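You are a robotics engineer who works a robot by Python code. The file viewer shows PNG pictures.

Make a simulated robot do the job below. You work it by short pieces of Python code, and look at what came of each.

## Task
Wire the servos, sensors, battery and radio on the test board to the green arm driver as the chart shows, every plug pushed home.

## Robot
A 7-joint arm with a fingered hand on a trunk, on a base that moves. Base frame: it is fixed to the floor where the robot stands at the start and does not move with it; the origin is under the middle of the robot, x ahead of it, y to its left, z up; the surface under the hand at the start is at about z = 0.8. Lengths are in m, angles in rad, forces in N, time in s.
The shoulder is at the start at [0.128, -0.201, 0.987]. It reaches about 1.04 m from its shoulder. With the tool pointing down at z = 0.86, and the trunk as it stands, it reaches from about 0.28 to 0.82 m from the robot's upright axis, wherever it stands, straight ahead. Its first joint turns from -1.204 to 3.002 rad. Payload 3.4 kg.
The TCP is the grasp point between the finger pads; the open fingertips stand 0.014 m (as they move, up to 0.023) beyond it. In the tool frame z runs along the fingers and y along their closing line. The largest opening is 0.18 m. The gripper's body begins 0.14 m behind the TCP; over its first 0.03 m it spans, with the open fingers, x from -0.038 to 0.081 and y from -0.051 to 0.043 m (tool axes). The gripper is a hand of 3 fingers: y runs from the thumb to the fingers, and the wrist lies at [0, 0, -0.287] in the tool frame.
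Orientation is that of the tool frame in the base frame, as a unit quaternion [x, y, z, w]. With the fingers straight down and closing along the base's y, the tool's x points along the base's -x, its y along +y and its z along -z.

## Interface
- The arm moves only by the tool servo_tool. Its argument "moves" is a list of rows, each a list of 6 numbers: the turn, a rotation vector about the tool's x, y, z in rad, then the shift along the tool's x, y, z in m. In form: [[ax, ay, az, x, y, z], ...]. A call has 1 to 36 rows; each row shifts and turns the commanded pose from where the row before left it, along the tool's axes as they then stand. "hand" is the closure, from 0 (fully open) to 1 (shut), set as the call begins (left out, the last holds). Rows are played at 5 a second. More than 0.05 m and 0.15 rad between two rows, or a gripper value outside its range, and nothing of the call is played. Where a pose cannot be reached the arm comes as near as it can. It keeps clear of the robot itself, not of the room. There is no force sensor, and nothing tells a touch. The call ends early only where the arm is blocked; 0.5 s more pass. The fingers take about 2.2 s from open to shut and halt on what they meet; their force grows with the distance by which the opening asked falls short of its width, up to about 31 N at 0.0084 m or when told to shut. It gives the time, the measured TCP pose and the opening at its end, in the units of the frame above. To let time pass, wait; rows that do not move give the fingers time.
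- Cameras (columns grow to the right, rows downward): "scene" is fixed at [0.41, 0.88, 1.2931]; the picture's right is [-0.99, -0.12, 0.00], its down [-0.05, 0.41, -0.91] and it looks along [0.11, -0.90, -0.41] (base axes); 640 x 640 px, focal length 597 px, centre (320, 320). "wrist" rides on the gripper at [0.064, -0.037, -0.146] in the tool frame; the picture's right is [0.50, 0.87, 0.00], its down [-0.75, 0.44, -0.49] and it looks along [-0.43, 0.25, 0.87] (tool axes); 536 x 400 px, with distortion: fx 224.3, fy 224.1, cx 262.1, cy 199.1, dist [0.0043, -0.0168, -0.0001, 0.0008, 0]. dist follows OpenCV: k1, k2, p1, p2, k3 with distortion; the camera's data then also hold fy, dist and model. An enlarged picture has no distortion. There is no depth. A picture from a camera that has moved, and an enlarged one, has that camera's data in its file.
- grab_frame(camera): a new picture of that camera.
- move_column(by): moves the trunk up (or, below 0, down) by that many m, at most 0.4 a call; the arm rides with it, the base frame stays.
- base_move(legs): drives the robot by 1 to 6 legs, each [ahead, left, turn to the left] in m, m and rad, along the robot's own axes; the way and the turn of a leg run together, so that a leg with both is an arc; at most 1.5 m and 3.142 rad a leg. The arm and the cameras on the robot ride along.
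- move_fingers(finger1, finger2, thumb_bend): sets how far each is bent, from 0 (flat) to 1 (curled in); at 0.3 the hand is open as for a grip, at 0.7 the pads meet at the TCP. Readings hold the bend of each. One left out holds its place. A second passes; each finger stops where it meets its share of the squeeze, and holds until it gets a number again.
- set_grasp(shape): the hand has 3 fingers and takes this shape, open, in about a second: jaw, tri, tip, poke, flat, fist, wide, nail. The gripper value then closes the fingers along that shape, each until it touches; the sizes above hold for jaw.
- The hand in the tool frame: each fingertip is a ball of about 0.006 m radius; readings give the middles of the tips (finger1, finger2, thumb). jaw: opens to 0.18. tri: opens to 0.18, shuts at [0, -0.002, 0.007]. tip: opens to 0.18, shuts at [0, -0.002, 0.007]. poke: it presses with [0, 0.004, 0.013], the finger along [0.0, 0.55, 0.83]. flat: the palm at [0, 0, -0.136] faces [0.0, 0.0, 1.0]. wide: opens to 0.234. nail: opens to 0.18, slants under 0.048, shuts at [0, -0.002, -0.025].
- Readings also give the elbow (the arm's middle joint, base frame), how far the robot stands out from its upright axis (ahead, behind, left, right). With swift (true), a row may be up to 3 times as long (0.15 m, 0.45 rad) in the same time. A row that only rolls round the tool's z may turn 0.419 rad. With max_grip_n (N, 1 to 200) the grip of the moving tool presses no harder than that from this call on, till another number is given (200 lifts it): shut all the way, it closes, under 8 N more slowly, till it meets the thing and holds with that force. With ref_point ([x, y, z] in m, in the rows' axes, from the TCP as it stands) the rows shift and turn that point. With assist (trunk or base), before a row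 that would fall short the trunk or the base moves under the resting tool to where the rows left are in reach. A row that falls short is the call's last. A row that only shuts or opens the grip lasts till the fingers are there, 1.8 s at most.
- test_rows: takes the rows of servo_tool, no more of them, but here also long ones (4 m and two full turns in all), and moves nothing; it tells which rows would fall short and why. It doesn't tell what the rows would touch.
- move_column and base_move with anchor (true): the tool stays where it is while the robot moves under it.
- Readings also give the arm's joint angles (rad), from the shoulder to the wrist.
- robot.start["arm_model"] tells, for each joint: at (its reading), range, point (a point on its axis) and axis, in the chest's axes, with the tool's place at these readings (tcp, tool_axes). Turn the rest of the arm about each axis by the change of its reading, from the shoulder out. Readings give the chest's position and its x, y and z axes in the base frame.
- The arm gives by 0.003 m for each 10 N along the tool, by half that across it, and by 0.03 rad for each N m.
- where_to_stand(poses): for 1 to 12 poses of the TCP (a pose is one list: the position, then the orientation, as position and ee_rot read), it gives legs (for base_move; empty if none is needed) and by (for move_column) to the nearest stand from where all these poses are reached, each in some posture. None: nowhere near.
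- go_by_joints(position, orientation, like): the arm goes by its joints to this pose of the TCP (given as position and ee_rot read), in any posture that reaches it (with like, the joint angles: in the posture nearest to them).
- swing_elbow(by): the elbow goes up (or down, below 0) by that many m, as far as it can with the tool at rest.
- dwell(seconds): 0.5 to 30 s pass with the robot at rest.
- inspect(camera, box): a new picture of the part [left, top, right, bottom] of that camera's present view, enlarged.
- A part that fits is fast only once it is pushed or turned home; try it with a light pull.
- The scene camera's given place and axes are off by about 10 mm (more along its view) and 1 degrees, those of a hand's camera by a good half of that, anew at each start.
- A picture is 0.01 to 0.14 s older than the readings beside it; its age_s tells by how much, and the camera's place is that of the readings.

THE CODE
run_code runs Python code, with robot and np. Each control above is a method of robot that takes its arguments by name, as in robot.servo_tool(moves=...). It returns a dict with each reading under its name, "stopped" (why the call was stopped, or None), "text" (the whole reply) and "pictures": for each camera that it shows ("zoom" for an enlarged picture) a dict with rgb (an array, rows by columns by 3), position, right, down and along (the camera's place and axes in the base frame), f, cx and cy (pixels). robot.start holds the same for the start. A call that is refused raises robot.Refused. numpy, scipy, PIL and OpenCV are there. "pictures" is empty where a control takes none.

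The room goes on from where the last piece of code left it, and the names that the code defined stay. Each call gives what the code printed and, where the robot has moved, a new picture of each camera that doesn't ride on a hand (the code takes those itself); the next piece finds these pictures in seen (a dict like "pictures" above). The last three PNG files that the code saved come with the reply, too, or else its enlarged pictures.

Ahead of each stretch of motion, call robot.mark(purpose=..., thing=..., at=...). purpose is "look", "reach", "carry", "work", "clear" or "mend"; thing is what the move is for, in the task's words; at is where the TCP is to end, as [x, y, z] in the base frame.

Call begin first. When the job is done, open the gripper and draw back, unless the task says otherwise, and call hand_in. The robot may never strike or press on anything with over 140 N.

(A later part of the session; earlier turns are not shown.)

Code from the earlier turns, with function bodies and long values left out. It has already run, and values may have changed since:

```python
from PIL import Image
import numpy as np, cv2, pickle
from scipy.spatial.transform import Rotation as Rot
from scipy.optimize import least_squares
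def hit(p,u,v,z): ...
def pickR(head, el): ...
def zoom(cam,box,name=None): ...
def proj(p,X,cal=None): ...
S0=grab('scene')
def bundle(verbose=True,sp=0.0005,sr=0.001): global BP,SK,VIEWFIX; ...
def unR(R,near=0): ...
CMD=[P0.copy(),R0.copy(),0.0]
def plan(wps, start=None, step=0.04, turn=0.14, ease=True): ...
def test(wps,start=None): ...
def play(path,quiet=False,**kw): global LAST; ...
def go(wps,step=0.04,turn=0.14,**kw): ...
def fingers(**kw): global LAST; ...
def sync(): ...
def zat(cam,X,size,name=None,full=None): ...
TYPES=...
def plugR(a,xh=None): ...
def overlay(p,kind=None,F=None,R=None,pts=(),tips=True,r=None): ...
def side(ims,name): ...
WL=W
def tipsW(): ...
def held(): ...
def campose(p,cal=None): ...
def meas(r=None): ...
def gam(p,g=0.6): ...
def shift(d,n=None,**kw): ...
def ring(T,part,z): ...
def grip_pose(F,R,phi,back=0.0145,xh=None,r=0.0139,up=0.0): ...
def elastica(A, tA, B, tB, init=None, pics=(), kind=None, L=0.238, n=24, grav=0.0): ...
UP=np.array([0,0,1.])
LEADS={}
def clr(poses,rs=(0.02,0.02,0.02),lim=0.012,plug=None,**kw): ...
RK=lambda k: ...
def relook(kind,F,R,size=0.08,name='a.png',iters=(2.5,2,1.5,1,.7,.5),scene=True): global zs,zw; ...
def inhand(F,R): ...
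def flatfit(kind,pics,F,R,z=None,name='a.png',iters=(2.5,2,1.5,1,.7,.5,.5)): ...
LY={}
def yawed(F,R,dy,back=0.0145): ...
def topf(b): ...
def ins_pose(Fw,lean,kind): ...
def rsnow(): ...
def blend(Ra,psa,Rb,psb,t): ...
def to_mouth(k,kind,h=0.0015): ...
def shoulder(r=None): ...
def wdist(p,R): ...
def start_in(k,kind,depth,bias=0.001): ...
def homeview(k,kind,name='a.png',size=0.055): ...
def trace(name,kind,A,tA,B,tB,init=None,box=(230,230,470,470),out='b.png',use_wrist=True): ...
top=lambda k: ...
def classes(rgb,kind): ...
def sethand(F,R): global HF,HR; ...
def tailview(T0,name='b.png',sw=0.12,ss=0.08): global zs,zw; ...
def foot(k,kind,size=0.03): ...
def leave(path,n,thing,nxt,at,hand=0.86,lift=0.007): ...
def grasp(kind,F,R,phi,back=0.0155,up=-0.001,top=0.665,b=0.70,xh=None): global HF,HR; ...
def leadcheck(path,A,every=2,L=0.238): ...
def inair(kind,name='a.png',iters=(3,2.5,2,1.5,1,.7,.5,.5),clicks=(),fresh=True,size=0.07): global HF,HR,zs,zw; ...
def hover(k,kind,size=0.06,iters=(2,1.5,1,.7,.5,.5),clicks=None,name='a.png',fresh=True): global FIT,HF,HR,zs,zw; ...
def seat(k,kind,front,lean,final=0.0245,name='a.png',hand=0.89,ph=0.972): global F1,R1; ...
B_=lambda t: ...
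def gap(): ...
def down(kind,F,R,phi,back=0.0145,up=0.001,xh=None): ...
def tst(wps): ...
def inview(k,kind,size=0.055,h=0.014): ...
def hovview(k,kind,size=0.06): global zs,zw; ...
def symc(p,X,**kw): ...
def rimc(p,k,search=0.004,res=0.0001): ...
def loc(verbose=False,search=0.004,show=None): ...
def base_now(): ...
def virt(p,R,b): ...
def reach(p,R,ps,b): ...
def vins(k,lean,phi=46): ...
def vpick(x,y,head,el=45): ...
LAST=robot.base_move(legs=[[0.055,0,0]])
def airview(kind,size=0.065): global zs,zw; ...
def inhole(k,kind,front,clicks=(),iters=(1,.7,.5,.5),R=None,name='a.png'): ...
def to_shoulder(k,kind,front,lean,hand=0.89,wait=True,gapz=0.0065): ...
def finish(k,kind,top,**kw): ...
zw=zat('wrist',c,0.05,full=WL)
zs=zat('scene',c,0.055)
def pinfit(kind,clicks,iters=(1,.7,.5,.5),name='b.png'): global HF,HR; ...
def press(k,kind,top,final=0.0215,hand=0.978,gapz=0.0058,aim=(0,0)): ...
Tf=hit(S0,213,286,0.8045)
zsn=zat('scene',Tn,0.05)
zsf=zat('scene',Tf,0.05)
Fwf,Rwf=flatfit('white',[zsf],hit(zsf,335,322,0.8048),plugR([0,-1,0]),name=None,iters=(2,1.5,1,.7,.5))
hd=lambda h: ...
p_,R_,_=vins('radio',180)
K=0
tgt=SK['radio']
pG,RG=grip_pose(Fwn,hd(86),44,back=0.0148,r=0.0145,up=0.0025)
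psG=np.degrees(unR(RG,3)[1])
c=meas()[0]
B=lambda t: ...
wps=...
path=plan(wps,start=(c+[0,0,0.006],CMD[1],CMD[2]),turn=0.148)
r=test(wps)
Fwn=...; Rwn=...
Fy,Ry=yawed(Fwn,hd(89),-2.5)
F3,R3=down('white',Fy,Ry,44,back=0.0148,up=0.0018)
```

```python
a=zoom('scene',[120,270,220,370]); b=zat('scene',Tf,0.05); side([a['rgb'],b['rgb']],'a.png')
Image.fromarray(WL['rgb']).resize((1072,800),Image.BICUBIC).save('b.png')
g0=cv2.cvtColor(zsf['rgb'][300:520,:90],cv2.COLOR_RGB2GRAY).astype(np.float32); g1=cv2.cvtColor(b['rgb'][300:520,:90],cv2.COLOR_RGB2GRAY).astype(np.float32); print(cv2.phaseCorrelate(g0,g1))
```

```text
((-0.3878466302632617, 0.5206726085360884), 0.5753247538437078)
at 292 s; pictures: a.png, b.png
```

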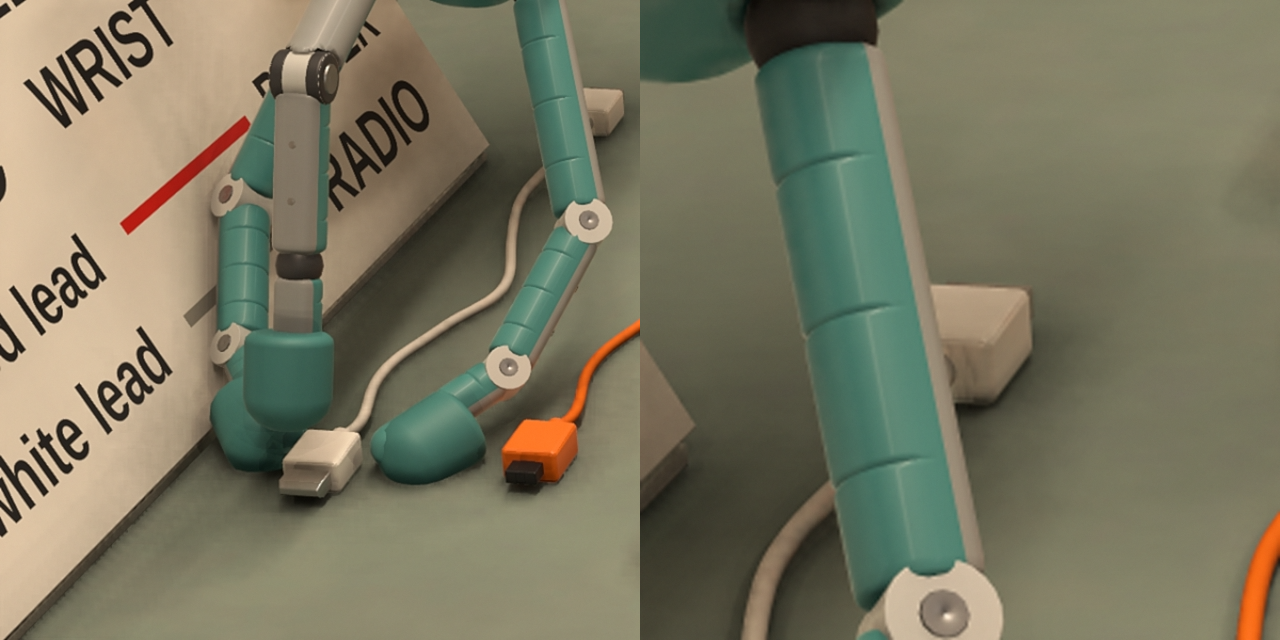

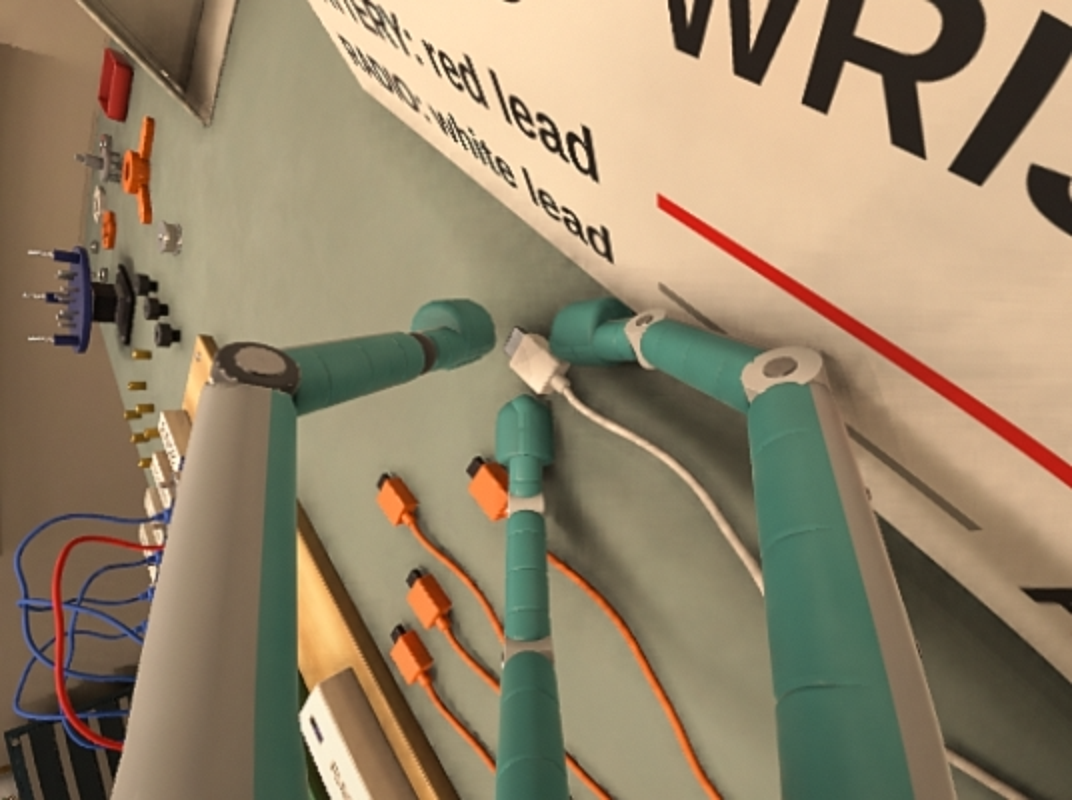

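```python
shift([-0.0003,0.001,-0.001],1,quiet=True)
fingers(finger1=.693,finger2=.693,thumb_bend=.67); loc(); F3,R3=relook('white',F3+0.002*R3[:,2],hd(88),size=0.06,iters=(2,1.5,1,.7,.5)); HF,HR=inhand(F3,R3); print(gap(),np.round(tipsW()[:,2],4))
```

```text
t 294.0 stop None p [ 0.7649 -0.0483  0.8171] err mm [-0.7 -2.   1. ] (read [ 1.6 -2.   2.7] ) mrad [ 1.3  3.6 -1.9] q [ 1.84  0.7  -1.42  1.19 -0.96  1.24 -1.14]
   bend [0.66, 0.66, 0.68] tips [[13.0, 4.8, 9.8], [-12.2, 5.7, 9.9], [0.7, -12.7, 8.0]]
no landmarks
  n 0 true err mm [-0.7 -2.   1. ] front above [233.9  24.3 -24.9]
F [ 0.7661 -0.0302  0.8058] moved [-0.3  0.7  1.3] head 89.6 pitch down -0.3 x [-0.999   0.0067 -0.044 ] off [ 0.  0. -0.] [11, 47]
phi 44.2 skew -3.2 pinch side/up/back [-0.6  0.8 14.7] x axis [-1.    0.07 -0.01]
0.02521626459252044 [0.8068 0.8062 0.8207]
at 294 s; pictures: scene, a.png
```

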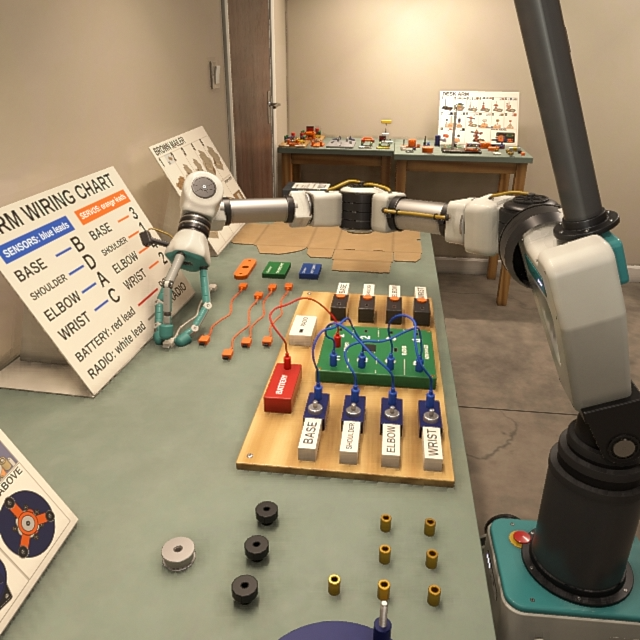

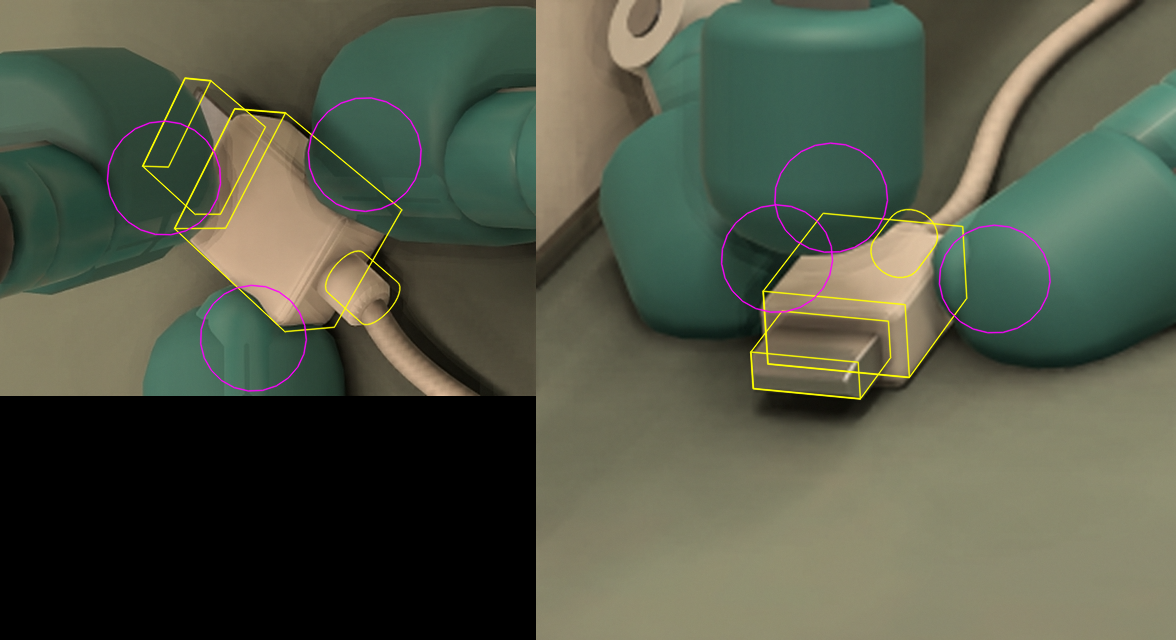

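```python
_cl2=classes
def classes(rgb,kind):
    f,s,fin=_cl2(rgb,kind)
    if kind=='white':
        sg=lambda x:1/(1+np.exp(-np.clip(x,-30,30))); t=1.135 if rgb.shape[0]<500 else 1.065
        s=sg((f[...,0]/f[...,1]-t)/0.01)*sg((f[...,2]/f[...,0]-0.6)/0.02)*sg((f.sum(-1)-190)/15)
    return f,s,fin
F3,R3=flatfit('white',[zw,zs],F3,hd(89),z=0.8047,iters=(1.5,1,.7,.5),name='b.png'); HF,HR=inhand(F3,R3); LY.pop('wf',None)
pI,RI=ins_pose(tgt+[0,0,0.015],180,'white'); c=CMD[0].copy()
wps=[(c+[-0.008,0.006,0.03],CMD[1]),(np.array([0.745,0.045,0.90]),pickR(92,39),182),(np.array([0.715,0.115,0.94]),pickR(103,38),193),(np.array([0.635,0.035,0.935]),pickR(138,62),228),(np.array([0.565,-0.038,0.915]),pickR(168,104),258),(pI+[0.003,0.001,0.018],RI,270)]
path=plan(wps,step=0.03); r=test(wps+[(pI-[0,0,0.01],RI)]); print(len(path),r,clr(path[2:]+[(pI-[0,0,0.009],RI)],rs=rsnow(),plug='white',lim=0.02))
if 'every row' in r[1]:
    robot.mark(purpose='carry',thing='white lead plug to the radio',at=pI.tolist())
    n=int(np.argmax([p[1] for p,_,_ in path]))+1
    play(path[:3]); print(gap())
    if gap()>0.0215: play(path[3:n]); print(gap())
    if gap()>0.0215: play(path[n:]); airview('white')
```

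```text
F [ 0.7653 -0.0291  0.8047] head 89.1 off [ 0.7 -0.4  1.1] [51, 56]
phi 44.0 skew -2.7 pinch side/up/back [ 0.4  1.7 15.8] x axis [-1.    0.04 -0.03]
25 (8, 'every row is in reach') {'board': (18.1, 'tip', 23), 'driver': (7.9, 'f2.1', 23), 'radiobox': (-2.2, 'tip', 23), 'lead red': (15.0, 'f0.2', 23)}
t 295.2 stop None p [ 0.7513 -0.0106  0.8734] err mm [-0.7  0.2  0.7] (read [ 0.3 -0.8  0.5] ) mrad [-0.4  1.7 -0.8] q [ 1.9   0.67 -1.38  1.23 -0.95  1.25 -1.05]
   bend [0.66, 0.65, 0.68] tips [[10.9, 4.2, 12.9], [-13.4, 9.2, 10.8], [0.7, -12.7, 8.0]]
0.02489779106667899
t 296.9 stop None p [0.7192 0.1115 0.9411] err mm [-0.1 -1.3  2.3] (read [ 1.5 -1.7  2.1] ) mrad [ 3.9 -0.2  4.1] q [ 1.97  0.39 -1.36  1.04 -0.85  1.37 -1.13]
   bend [0.66, 0.65, 0.68] tips [[10.9, 4.2, 12.9], [-13.7, 7.6, 11.3], [0.7, -12.7, 8.0]]
0.024885337048149457
t 301.0 stop None p [ 0.5239 -0.0568  0.8871] err mm [ 1.  -3.7  0.5] (read [ 1.9 -1.8 -0.6] ) mrad [ 2.7  8.  -5.3] q [ 2.52  0.6  -1.54  2.41 -1.74  1.62 -1.29]
   bend [0.66, 0.65, 0.68] tips [[10.9, 4.2, 12.9], [-13.6, 7.7, 9.6], [0.7, -12.7, 8.0]]
  n 3 true err mm [ 0.8 -2.1  0.5] front above [ 3.6 -1.  33.4]
gap 25.0
at 301 s; pictures: scene, b.png, a.png
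```

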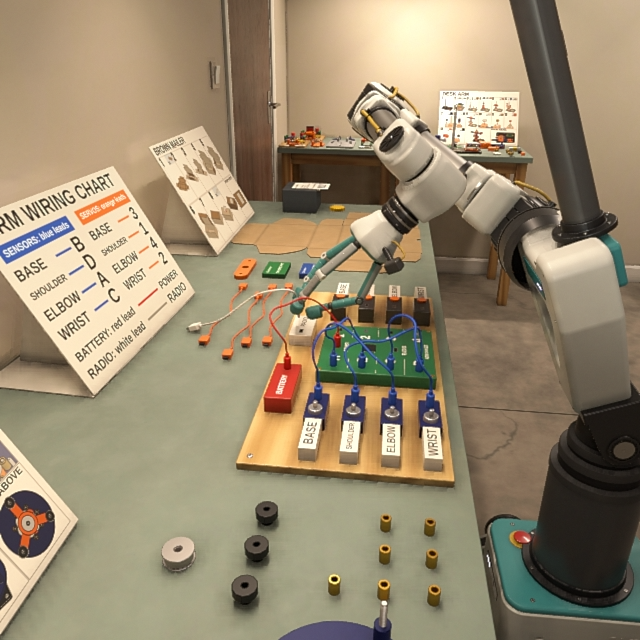

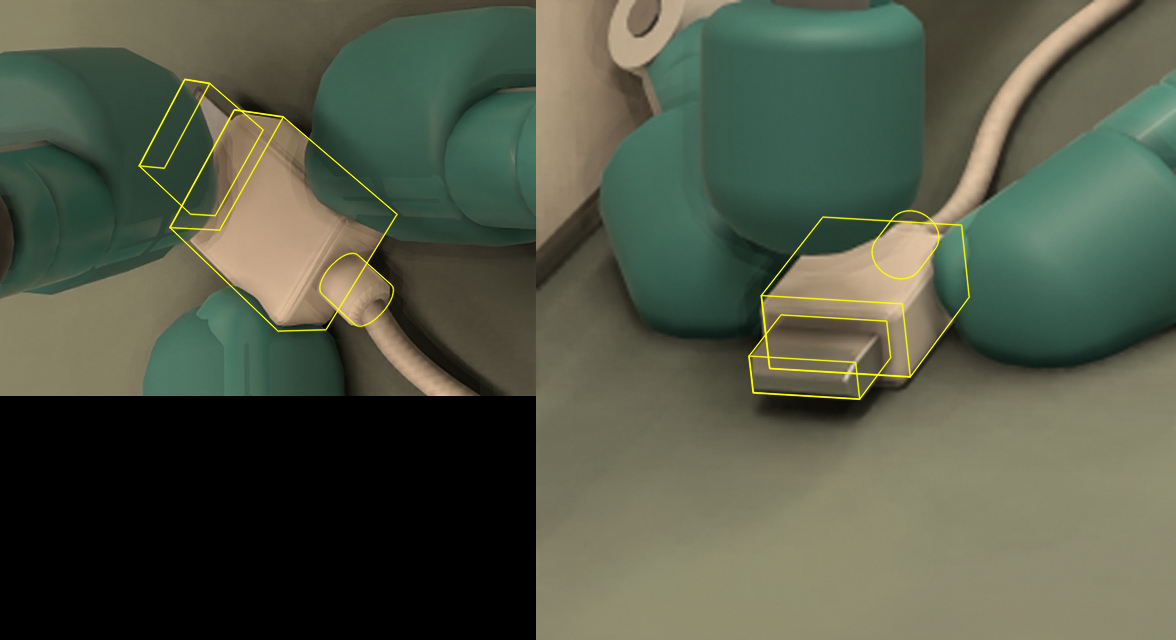

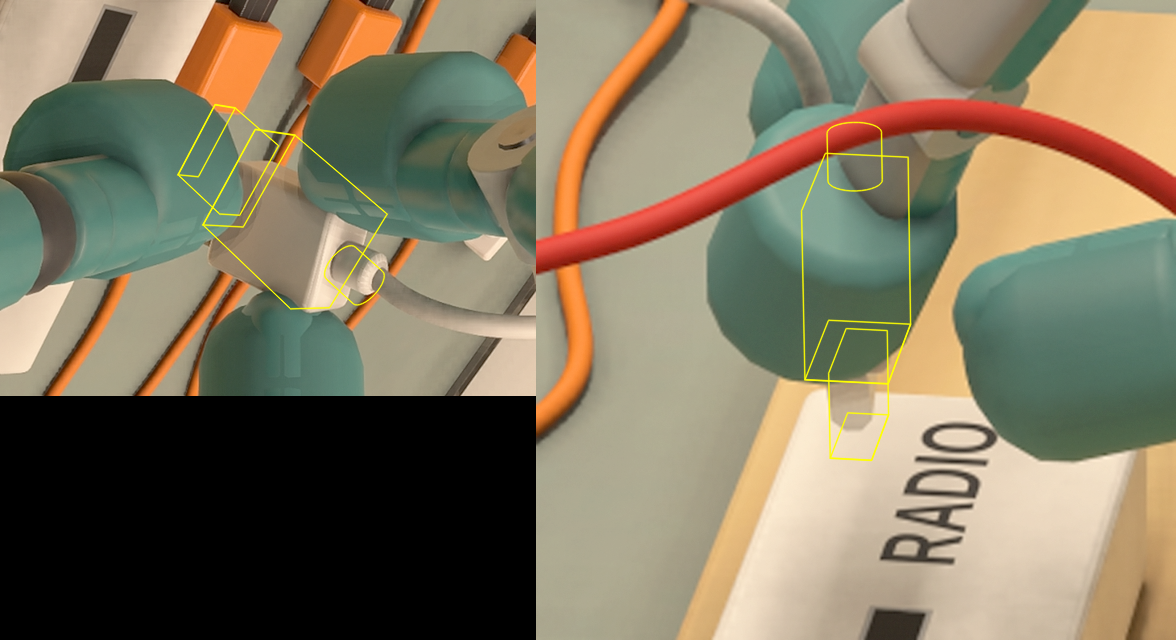

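```python
def big(kind,size=0.04,name='a.png',g=0.7,c=None):
    global zw,zs
    F,R=held(); c=F-0.008*R[:,2] if c is None else c; zw=zat('wrist',c,size*1.15,full=WL); zs=zat('scene',c,size*1.4)
    side([gam(zw,g)['rgb'],gam(zs,g)['rgb']],name)
big('white')
```

```text
at 301 s; pictures: a.png
```

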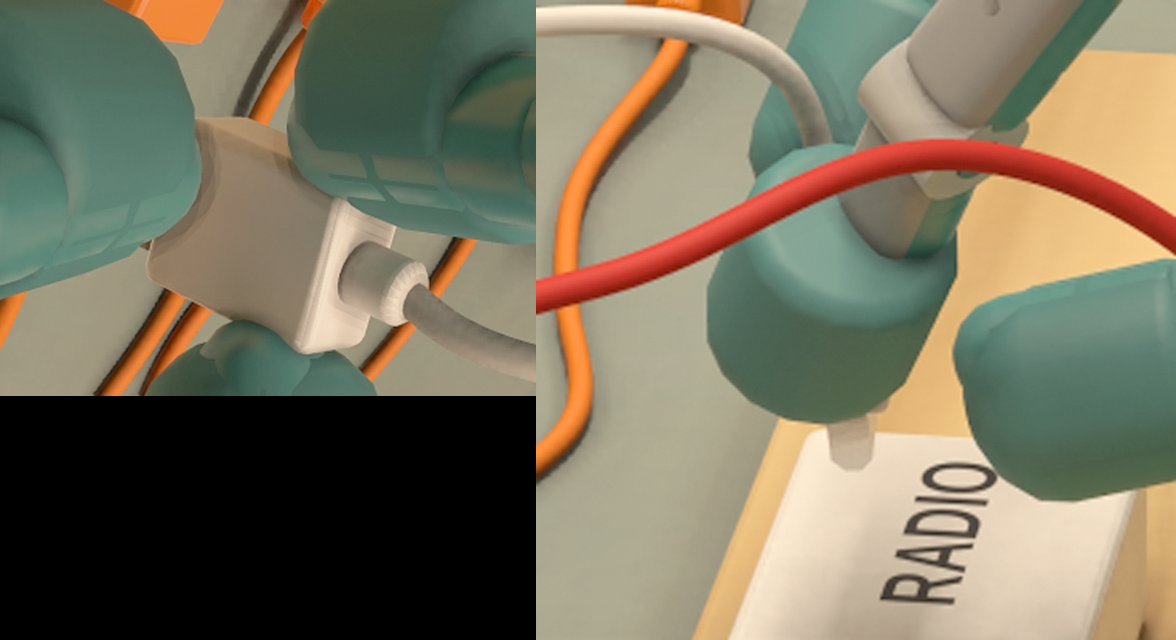

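```python
def PT(kind,nm):
    T=TYPES[kind]
    if nm=='B': return [0,0,-0.0255]
    sx={'1':-1,'2':1}[nm[2]]; sy={'t':1,'b':-1,'m':0}[nm[1]]
    if nm[0] in 'rf': return [sx*(T['w']/2-0.00035),sy*(T['t']/2-0.00035),-0.00035 if nm[0]=='f' else -T['L']+0.00035]
    if nm[0]=='n': return [sx*(T['nw']/2-0.0002),sy*((0.0011 if kind=='white' else T['nt']/2-0.0002)),T['nl']-0.0002]
def wire(p,kind,F,R,pts=(),g=0.7):
    q=gam(p,g); im=overlay(q,kind,F,R,pts=pts,tips=False); U=proj(p,F+ring(TYPES[kind],'b',-0.02)@R.T)
    cv2.polylines(im,[np.round((U-0.5)*16).astype(np.int32)],True,(0,255,0),1,cv2.LINE_AA,4); return im
def boxfit(kind,clicks,F=None,R=None,prior=None,slack=0.0003,name='a.png',pts=(),hand=True,extra=None):
    global HF,HR
    if F is None: F,R=held()
    pics=dict(w=zw,s=zs,**(extra or {})); cl=[(pics[c],np.array(PT(kind,n) if isinstance(n,str) else n),np.array(uv,float)) for c,n,uv in clicks]
    def up(x): return F+x[:3]*1e-3,Rot.from_rotvec(x[3:6]*0.05).as_matrix()@R,x[6:]*1e-3
    def res(x):
        F2,R2,o=up(x); out=[(proj(p,F2+(o if p['cam']=='scene' else 0)+R2@L)-uv)/p['f']*np.linalg.norm(F-campose(p)[0])/0.0003 for p,L,uv in cl]
        return np.concatenate(out+[x[:3]/15,x[3:6]/12,o/slack]+([prior(F2,R2)] if prior else []))
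    s=least_squares(res,np.zeros(9),loss='soft_l1',f_scale=2); F2,R2,o=up(s.x); a=R2[:,2]
    print('res mm',np.round(np.linalg.norm(s.fun[:2*len(cl)].reshape(-1,2),axis=1)*.3,1),'off',np.round(o*1e3,1),'F',F2,'head',round(np.degrees(np.arctan2(a[1],a[0])),1),'pitch',round(np.degrees(-np.arcsin(a[2])),1),'x',R2[:,0].round(3))
    if hand: HF,HR=inhand(F2+o*0.5,R2); V=RK(K)@HR; u=np.cross(np.cross([0,0,1.],V[:,2]),V[:,2]); print('roll',round(np.degrees(np.arcsin(V[:,0]@u/np.linalg.norm(u))),1))
    side([wire(zw,kind,F2,R2,pts),wire(zs,kind,F2+o,R2,pts)],name); return F2,R2
F3,R3=boxfit('white',[('w','rt1',(338,201)),('w','rt2',(301,351)),('w','rb2',(364,341)),('w','ft2',(151,279)),('w','fb1',(248,118)),('w','B',(415,297)),('s','nm1',(317,469)),('s','ft1',(349,409))])
```

```text
res mm [0.8 0.8 0.5 0.2 0.3 0.9 0.4 0.2] off [ 0.1 -0.1  0.3] F [ 0.5375 -0.0606  0.8678] head -86.9 pitch 74.9 x [ 0.119 -0.958  0.259]
phi 42.2 skew -17.9 pinch side/up/back [ 0.4  1.6 15.6] x axis [-0.94  0.32 -0.12]
roll 9.9
at 301 s; pictures: a.png
```

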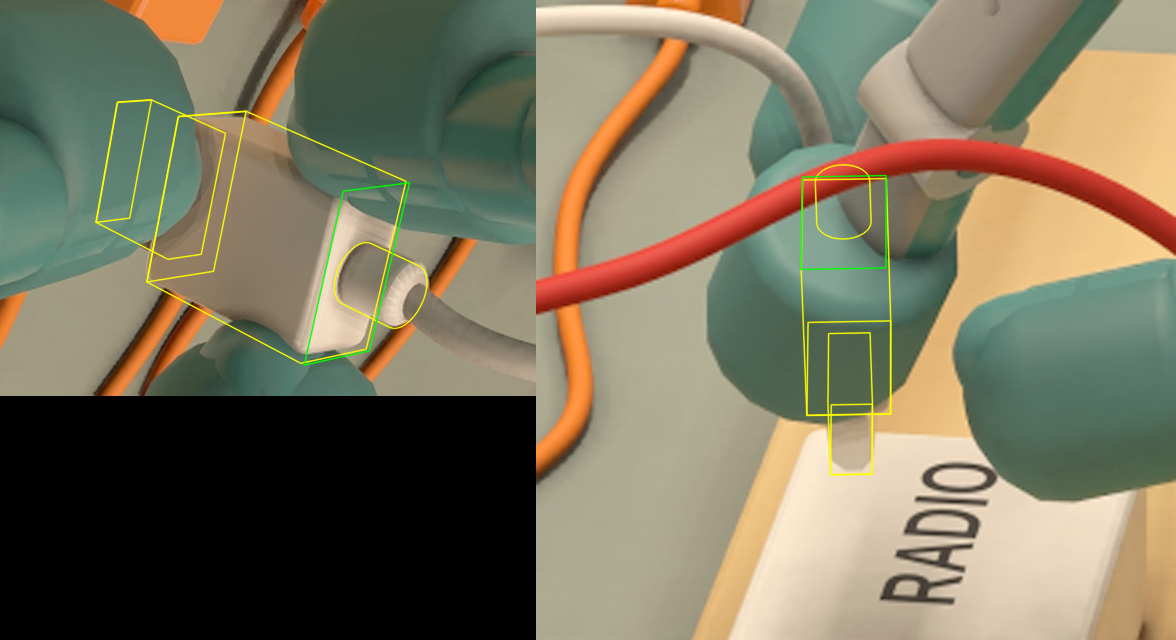

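```python
sync(); pI,RI=ins_pose(tgt+[0,0,0.015],180,'white'); print(pI,(-RI[:,2]).round(2),np.degrees(unR(RI,CMD[2])[1]),np.degrees(Rot.from_matrix(RI@CMD[1].T).as_rotvec()).round(1))
print(tst([(pI,RI),(pI-[0,0,0.012],RI)]),clr([(pI-[0,0,0.01],RI)],rs=rsnow(),lim=0.015))
t=np.array(LAST['fingertips']); print(np.round((pI-[0,0,0.01]+t@RI.T-tgt)*1e3,1))
T0=hit(S0,195,327,0.809); print(T0); a=zat('scene',T0,0.07); b=zat('wrist',T0,0.1,full=WL); side([b['rgb'],a['rgb']],'b.png')
```

```text
[ 0.5189 -0.0519  0.8695] [-0.7 -0.1  0.7] 252.8097246880093 [15.1 -0.3 -8.2]
every row is in reach {'driver': (9.3, 'f2.0', 0), 'radiobox': (5.9, 'f2.0', 0)}
[[  0.4  12.4  22.1]
 [ -3.6 -12.   19.1]
 [-16.5   8.   11.6]]
[ 0.7375 -0.1005  0.809 ]
at 301 s; pictures: scene, b.png
```

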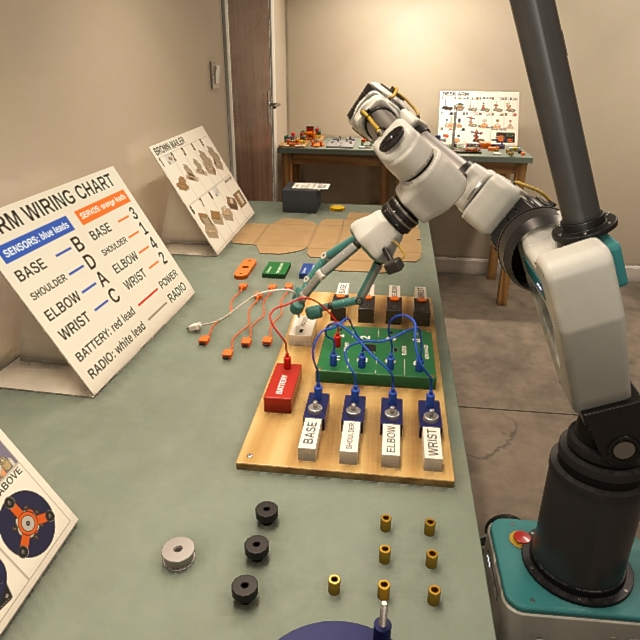

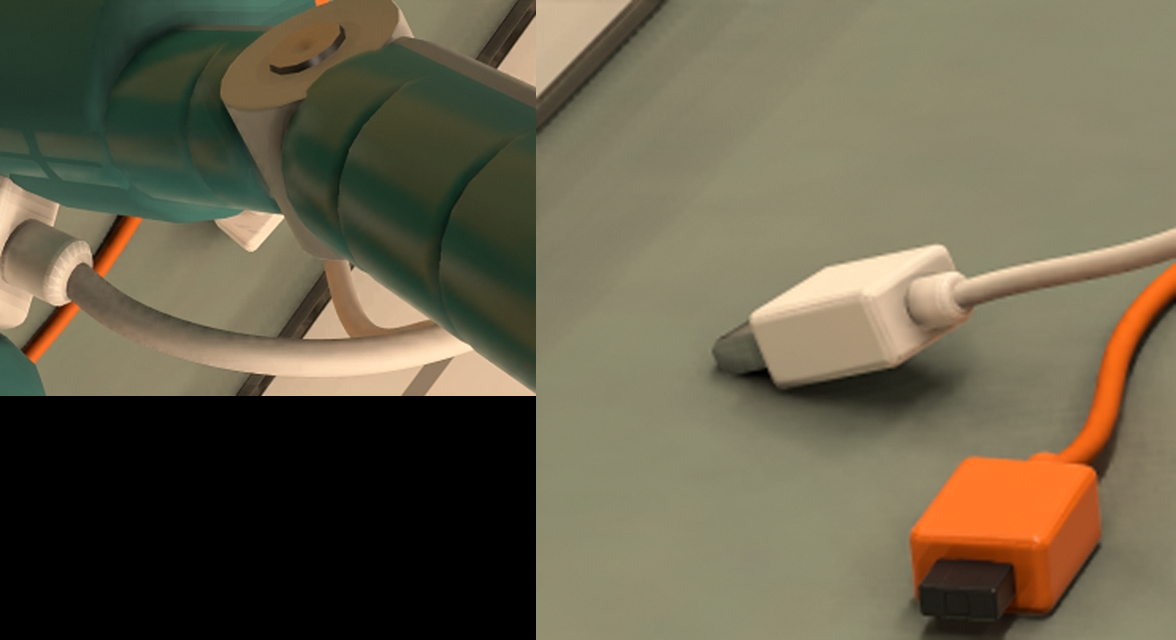

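```python
go([(pI+[0,0,0.006],RI),(pI,RI)],step=0.008,turn=0.08); loc()
def hov(k,kind,size=0.045,h=0.018):
    global zw,zs
    c=SK[k]+[0,0,h]; zw=zat('wrist',c,size*1.25,full=WL); zs=zat('scene',c,size*1.2); F,R=held()
    side([wire(p,kind,F,R,[SK[k]]) for p in (zw,zs)],'a.png'); side([gam(p,0.7)['rgb'] for p in (zw,zs)],'b.png'); offs(k,kind)
def offs(k,kind):
    F,R=held(); x=R[:,0]; yaw=(np.degrees(np.arctan2(x[1],x[0])-np.pi/2-BP[2])+90)%180-90
    print('tip',np.round((F+TYPES[kind]['nl']*R[:,2]-SK[k])*1e3,1),'top leans',np.round(-np.degrees(R[:2,2]),1),'yaw',round(yaw,1))
hov('radio','white')
```

```text
t 302.8 stop None p [ 0.5212 -0.0518  0.8699] err mm [2.3 0.  0.4] (read [0.6 0.9 0.3] ) mrad [-3.8 -7.4  3.9] q [ 2.44  0.66 -1.52  2.5  -1.84  1.58 -1.  ]
   bend [0.67, 0.65, 0.68] tips [[10.9, 4.2, 12.9], [-13.9, 8.1, 11.3], [0.7, -12.7, 8.0]]
  n 2 true err mm [0.8 0.8 0.3] front above [ 0.9  0.8 15.4]
tip [0.9 0.8 5.4] top leans [-0.3  0.2] yaw 0.3
at 303 s; pictures: scene, a.png, b.png
```

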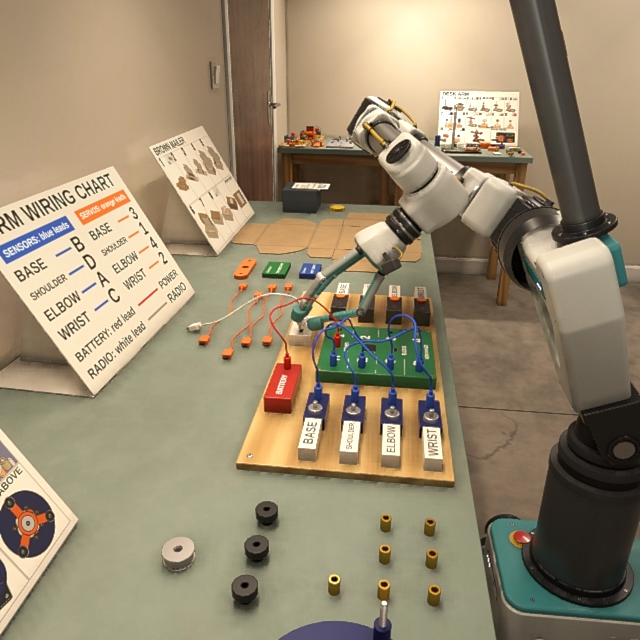

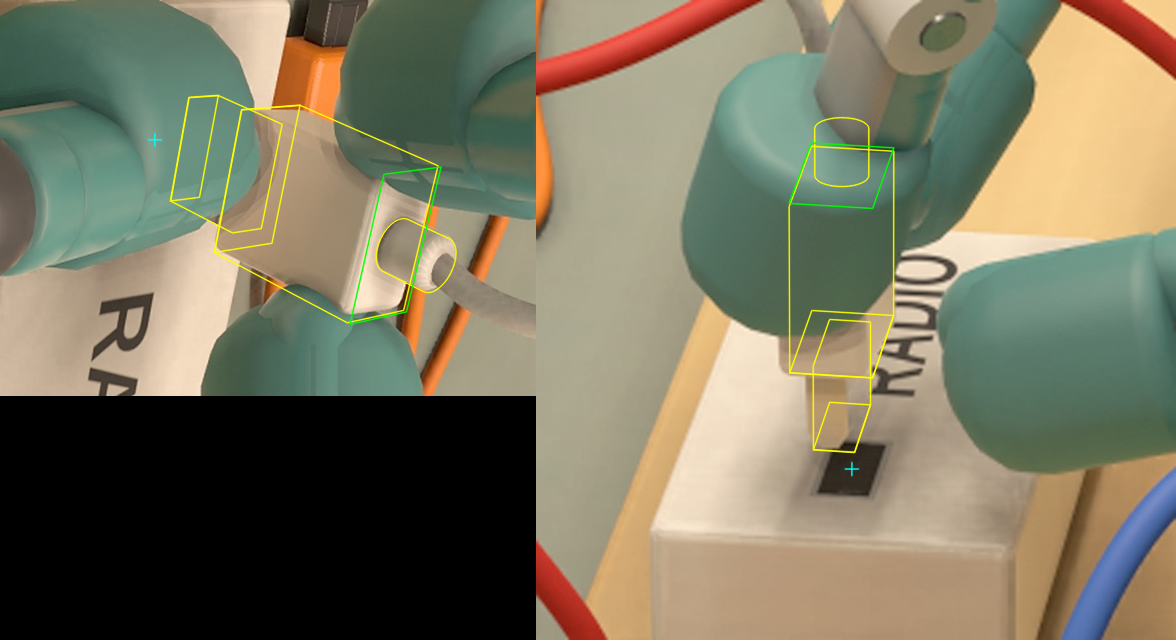

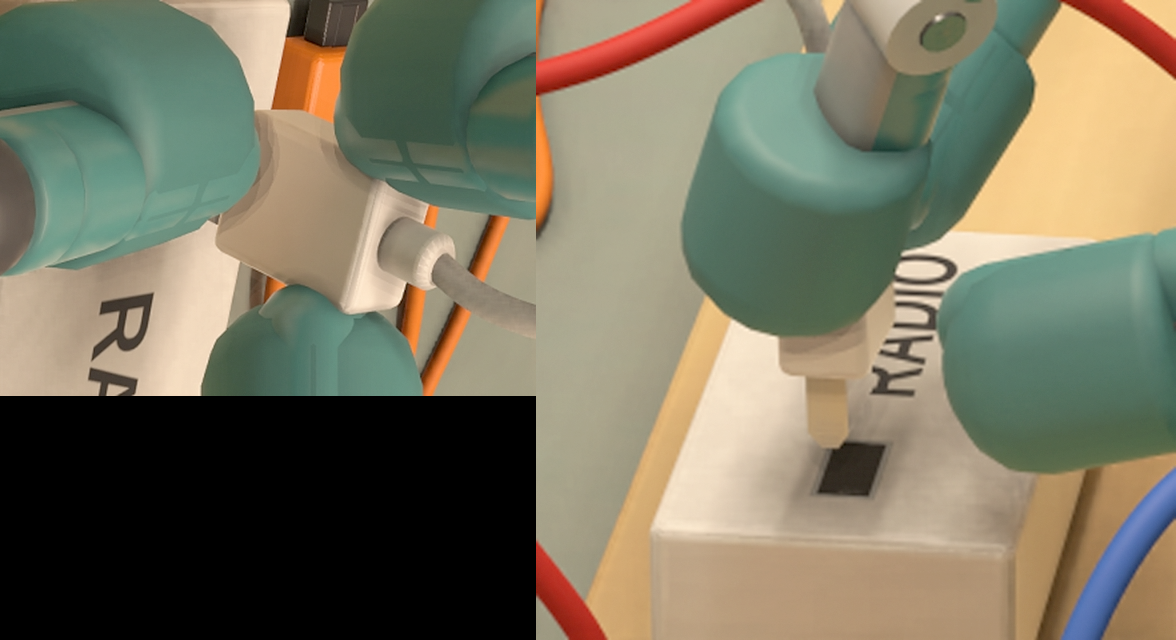

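```python
loc(True); hov('radio','white')
F3,R3=boxfit('white',[('w','rt1',(379,182)),('w','rt2',(346,311)),('w','rb2',(400,301)),('w','ft2',(219,246)),('w','fb1',(303,112)),('w','B',(443,267)),('s','nm1',(292,446)),('s','ft1',(328,375)),('s','fb1',(246,371))],pts=[SK['radio']]); offs('radio','white')
Image.fromarray(WL['rgb']).resize((1072,800),Image.BICUBIC).save('c.png')
```

```text
{'sBASE': (np.float64(1.0), np.float64(0.87), np.float64(0.0)), 'sSH': (np.float64(-0.37), np.float64(-0.0), np.float64(3.2)), 'sWR': (np.float64(0.0), np.float64(0.0), np.float64(11.3)), '1': (np.float64(0.38), np.float64(-0.01), np.float64(2.1)), '2': (np.float64(0.95), np.float64(0.76), np.float64(0.0)), '4': (np.float64(0.0), np.float64(0.0), np.float64(11.3))}
fix [-0.8 -0.3 -1.3  1.2 -0.9 -0.8] {'sBASE': 0.04, '2': 0.06}
  n 2 true err mm [0.8 0.8 0.3] front above [ 0.9  0.8 15.4]
tip [0.9 0.8 5.4] top leans [-0.3  0.2] yaw 0.3
res mm [0.7 0.8 0.7 0.2 0.5 0.8 0.5 0.2 0.5] off [ 0.  -0.1  0.2] F [ 0.534  -0.0534  0.8492] head 40.3 pitch 88.8 x [-0.017 -1.    -0.012]
phi 41.9 skew -17.0 pinch side/up/back [ 0.6  1.5 15.6] x axis [-0.94  0.31 -0.11]
roll 9.0
tip [1.8 0.8 4.9] top leans [-0.8 -0.7] yaw 0.4
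at 303 s; pictures: b.png, a.png, c.png
```

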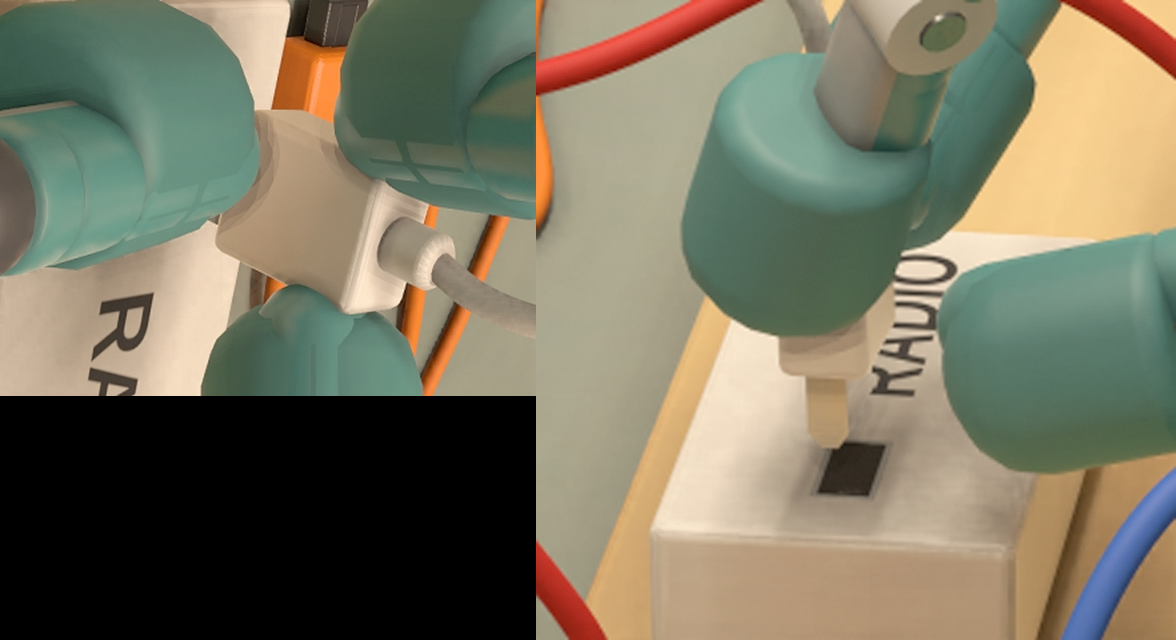

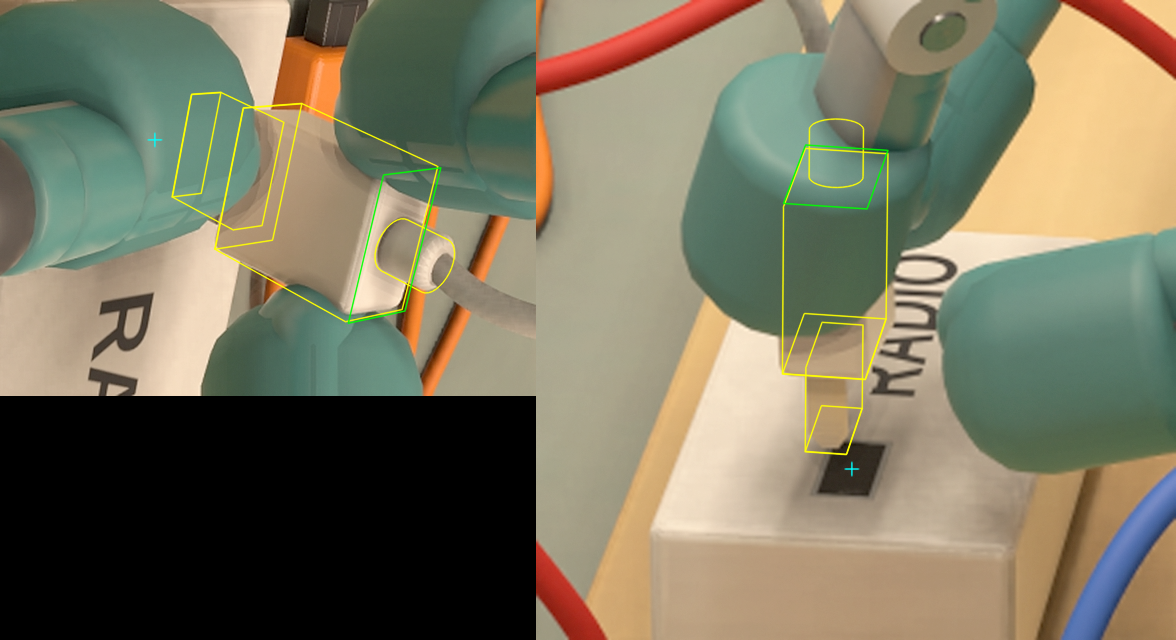

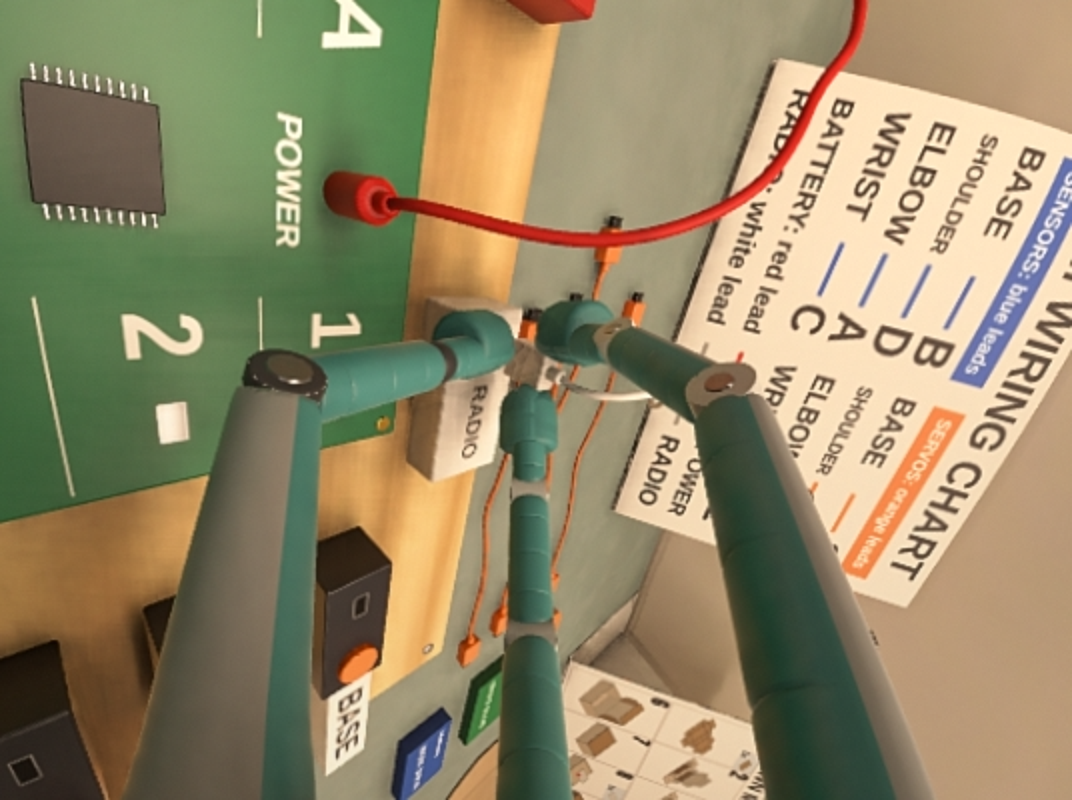

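```python
robot.mark(purpose='work',thing='white lead plug into the radio',at=(CMD[0]+[-0.002,-0.001,-0.011]).tolist())
def to_mouth(k,kind,z=0.0003):
    sync(); F,R=held(); tip=F+TYPES[kind]['nl']*R[:,2]-SK[k]; c=CMD[0].copy(); d=np.array([-tip[0],-tip[1],0])
    play([(c+d-[0,0,(tip[2]-z)*t],CMD[1],CMD[2]) for t in ((0.5,1) if tip[2]>0.003 else (1,))]); loc(); hov(k,kind,size=0.04,h=0.012)
to_mouth('radio','white')
```

```text
t 303.6 stop None p [ 0.5176 -0.0524  0.8652] err mm [-0.2 -0.5  0. ] (read [ 1.8 -1.   0.3] ) mrad [-0.4 -0.2 -0.8] q [ 2.44  0.66 -1.52  2.51 -1.85  1.58 -0.98]
   bend [0.67, 0.65, 0.68] tips [[10.9, 4.2, 12.9], [-13.9, 8.1, 11.3], [0.7, -12.7, 8.0]]
  n 2 true err mm [-0.1 -0.2  0.3] front above [-0.2 -0.3 10.6]
tip [-0.1 -0.2  0.6] top leans [-0.8 -0.6] yaw 0.4
at 304 s; pictures: scene, a.png, b.png
```

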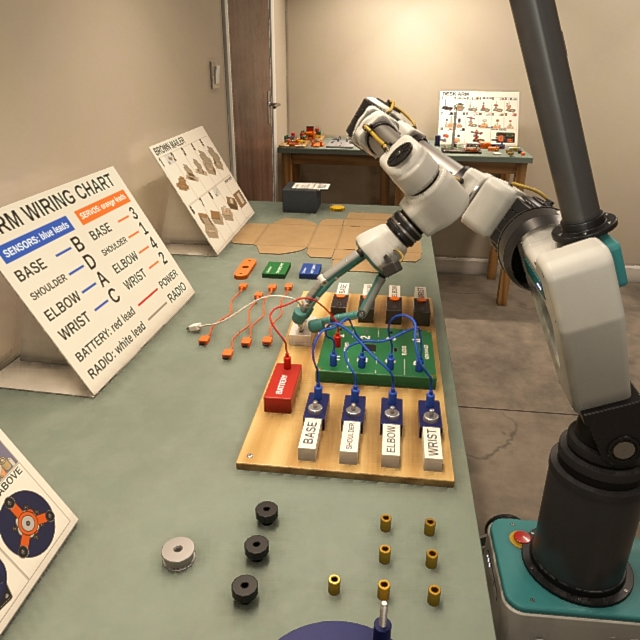

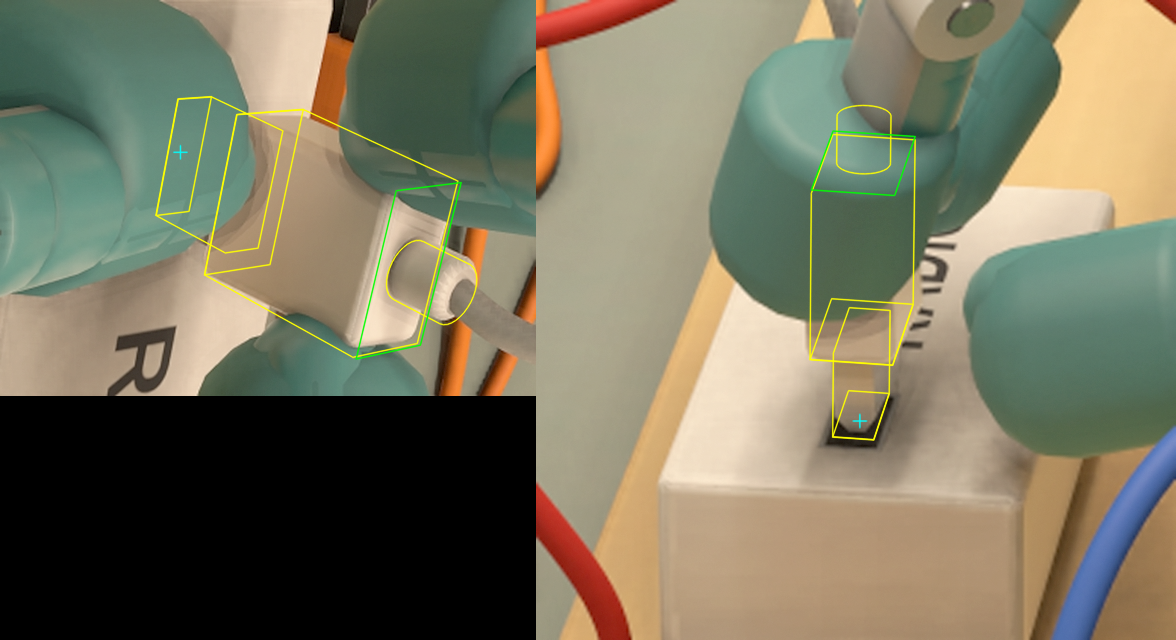

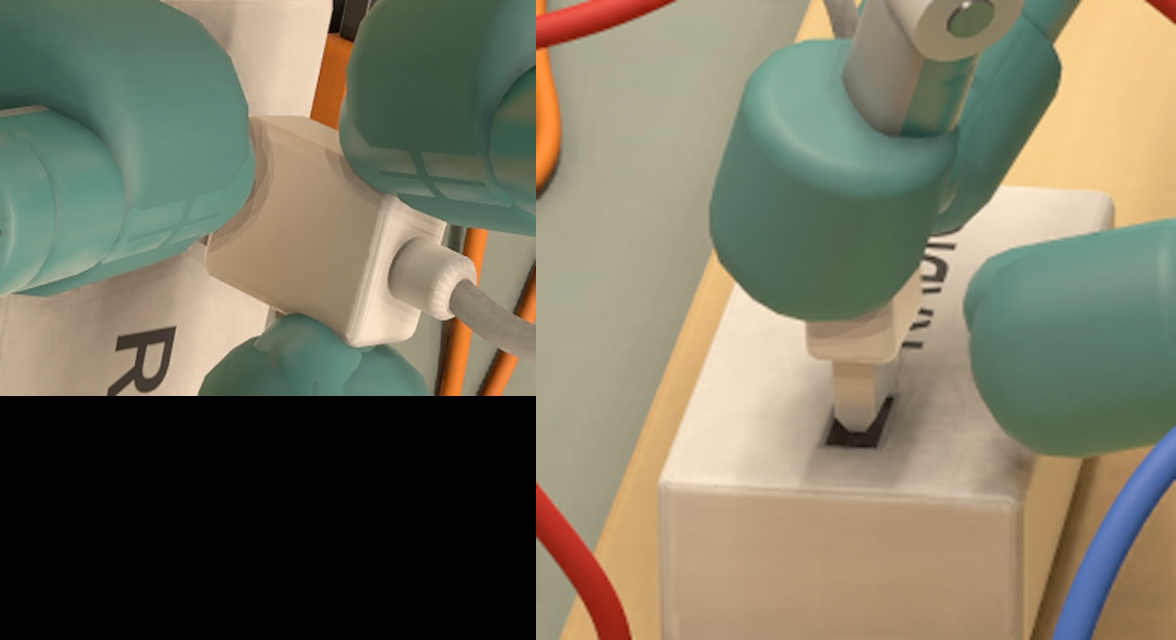

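```python
sync(); shift([0.0001,0.0003,-0.0075],3); loc(); hov('radio','white',size=0.04,h=0.012)
```

```text
t 304.9 stop None p [ 0.5182 -0.052   0.8597] err mm [ 0.4 -0.2  1.6] (read [0.8 0.5 1.3] ) mrad [ 1.2 -2.3 -2.9] q [ 2.63  0.63 -1.74  2.51 -1.84  1.41 -0.9 ]
   bend [0.66, 0.65, 0.68] tips [[10.7, 4.4, 13.8], [-12.0, 11.0, 9.8], [0.7, -12.7, 8.0]]
  n 2 true err mm [0.2 0.7 1.1] front above [0.1 0.7 4.2]
tip [ 0.3  0.8 -5.8] top leans [-0.9 -0.7] yaw 0.4
at 305 s; pictures: scene, a.png, b.png
```

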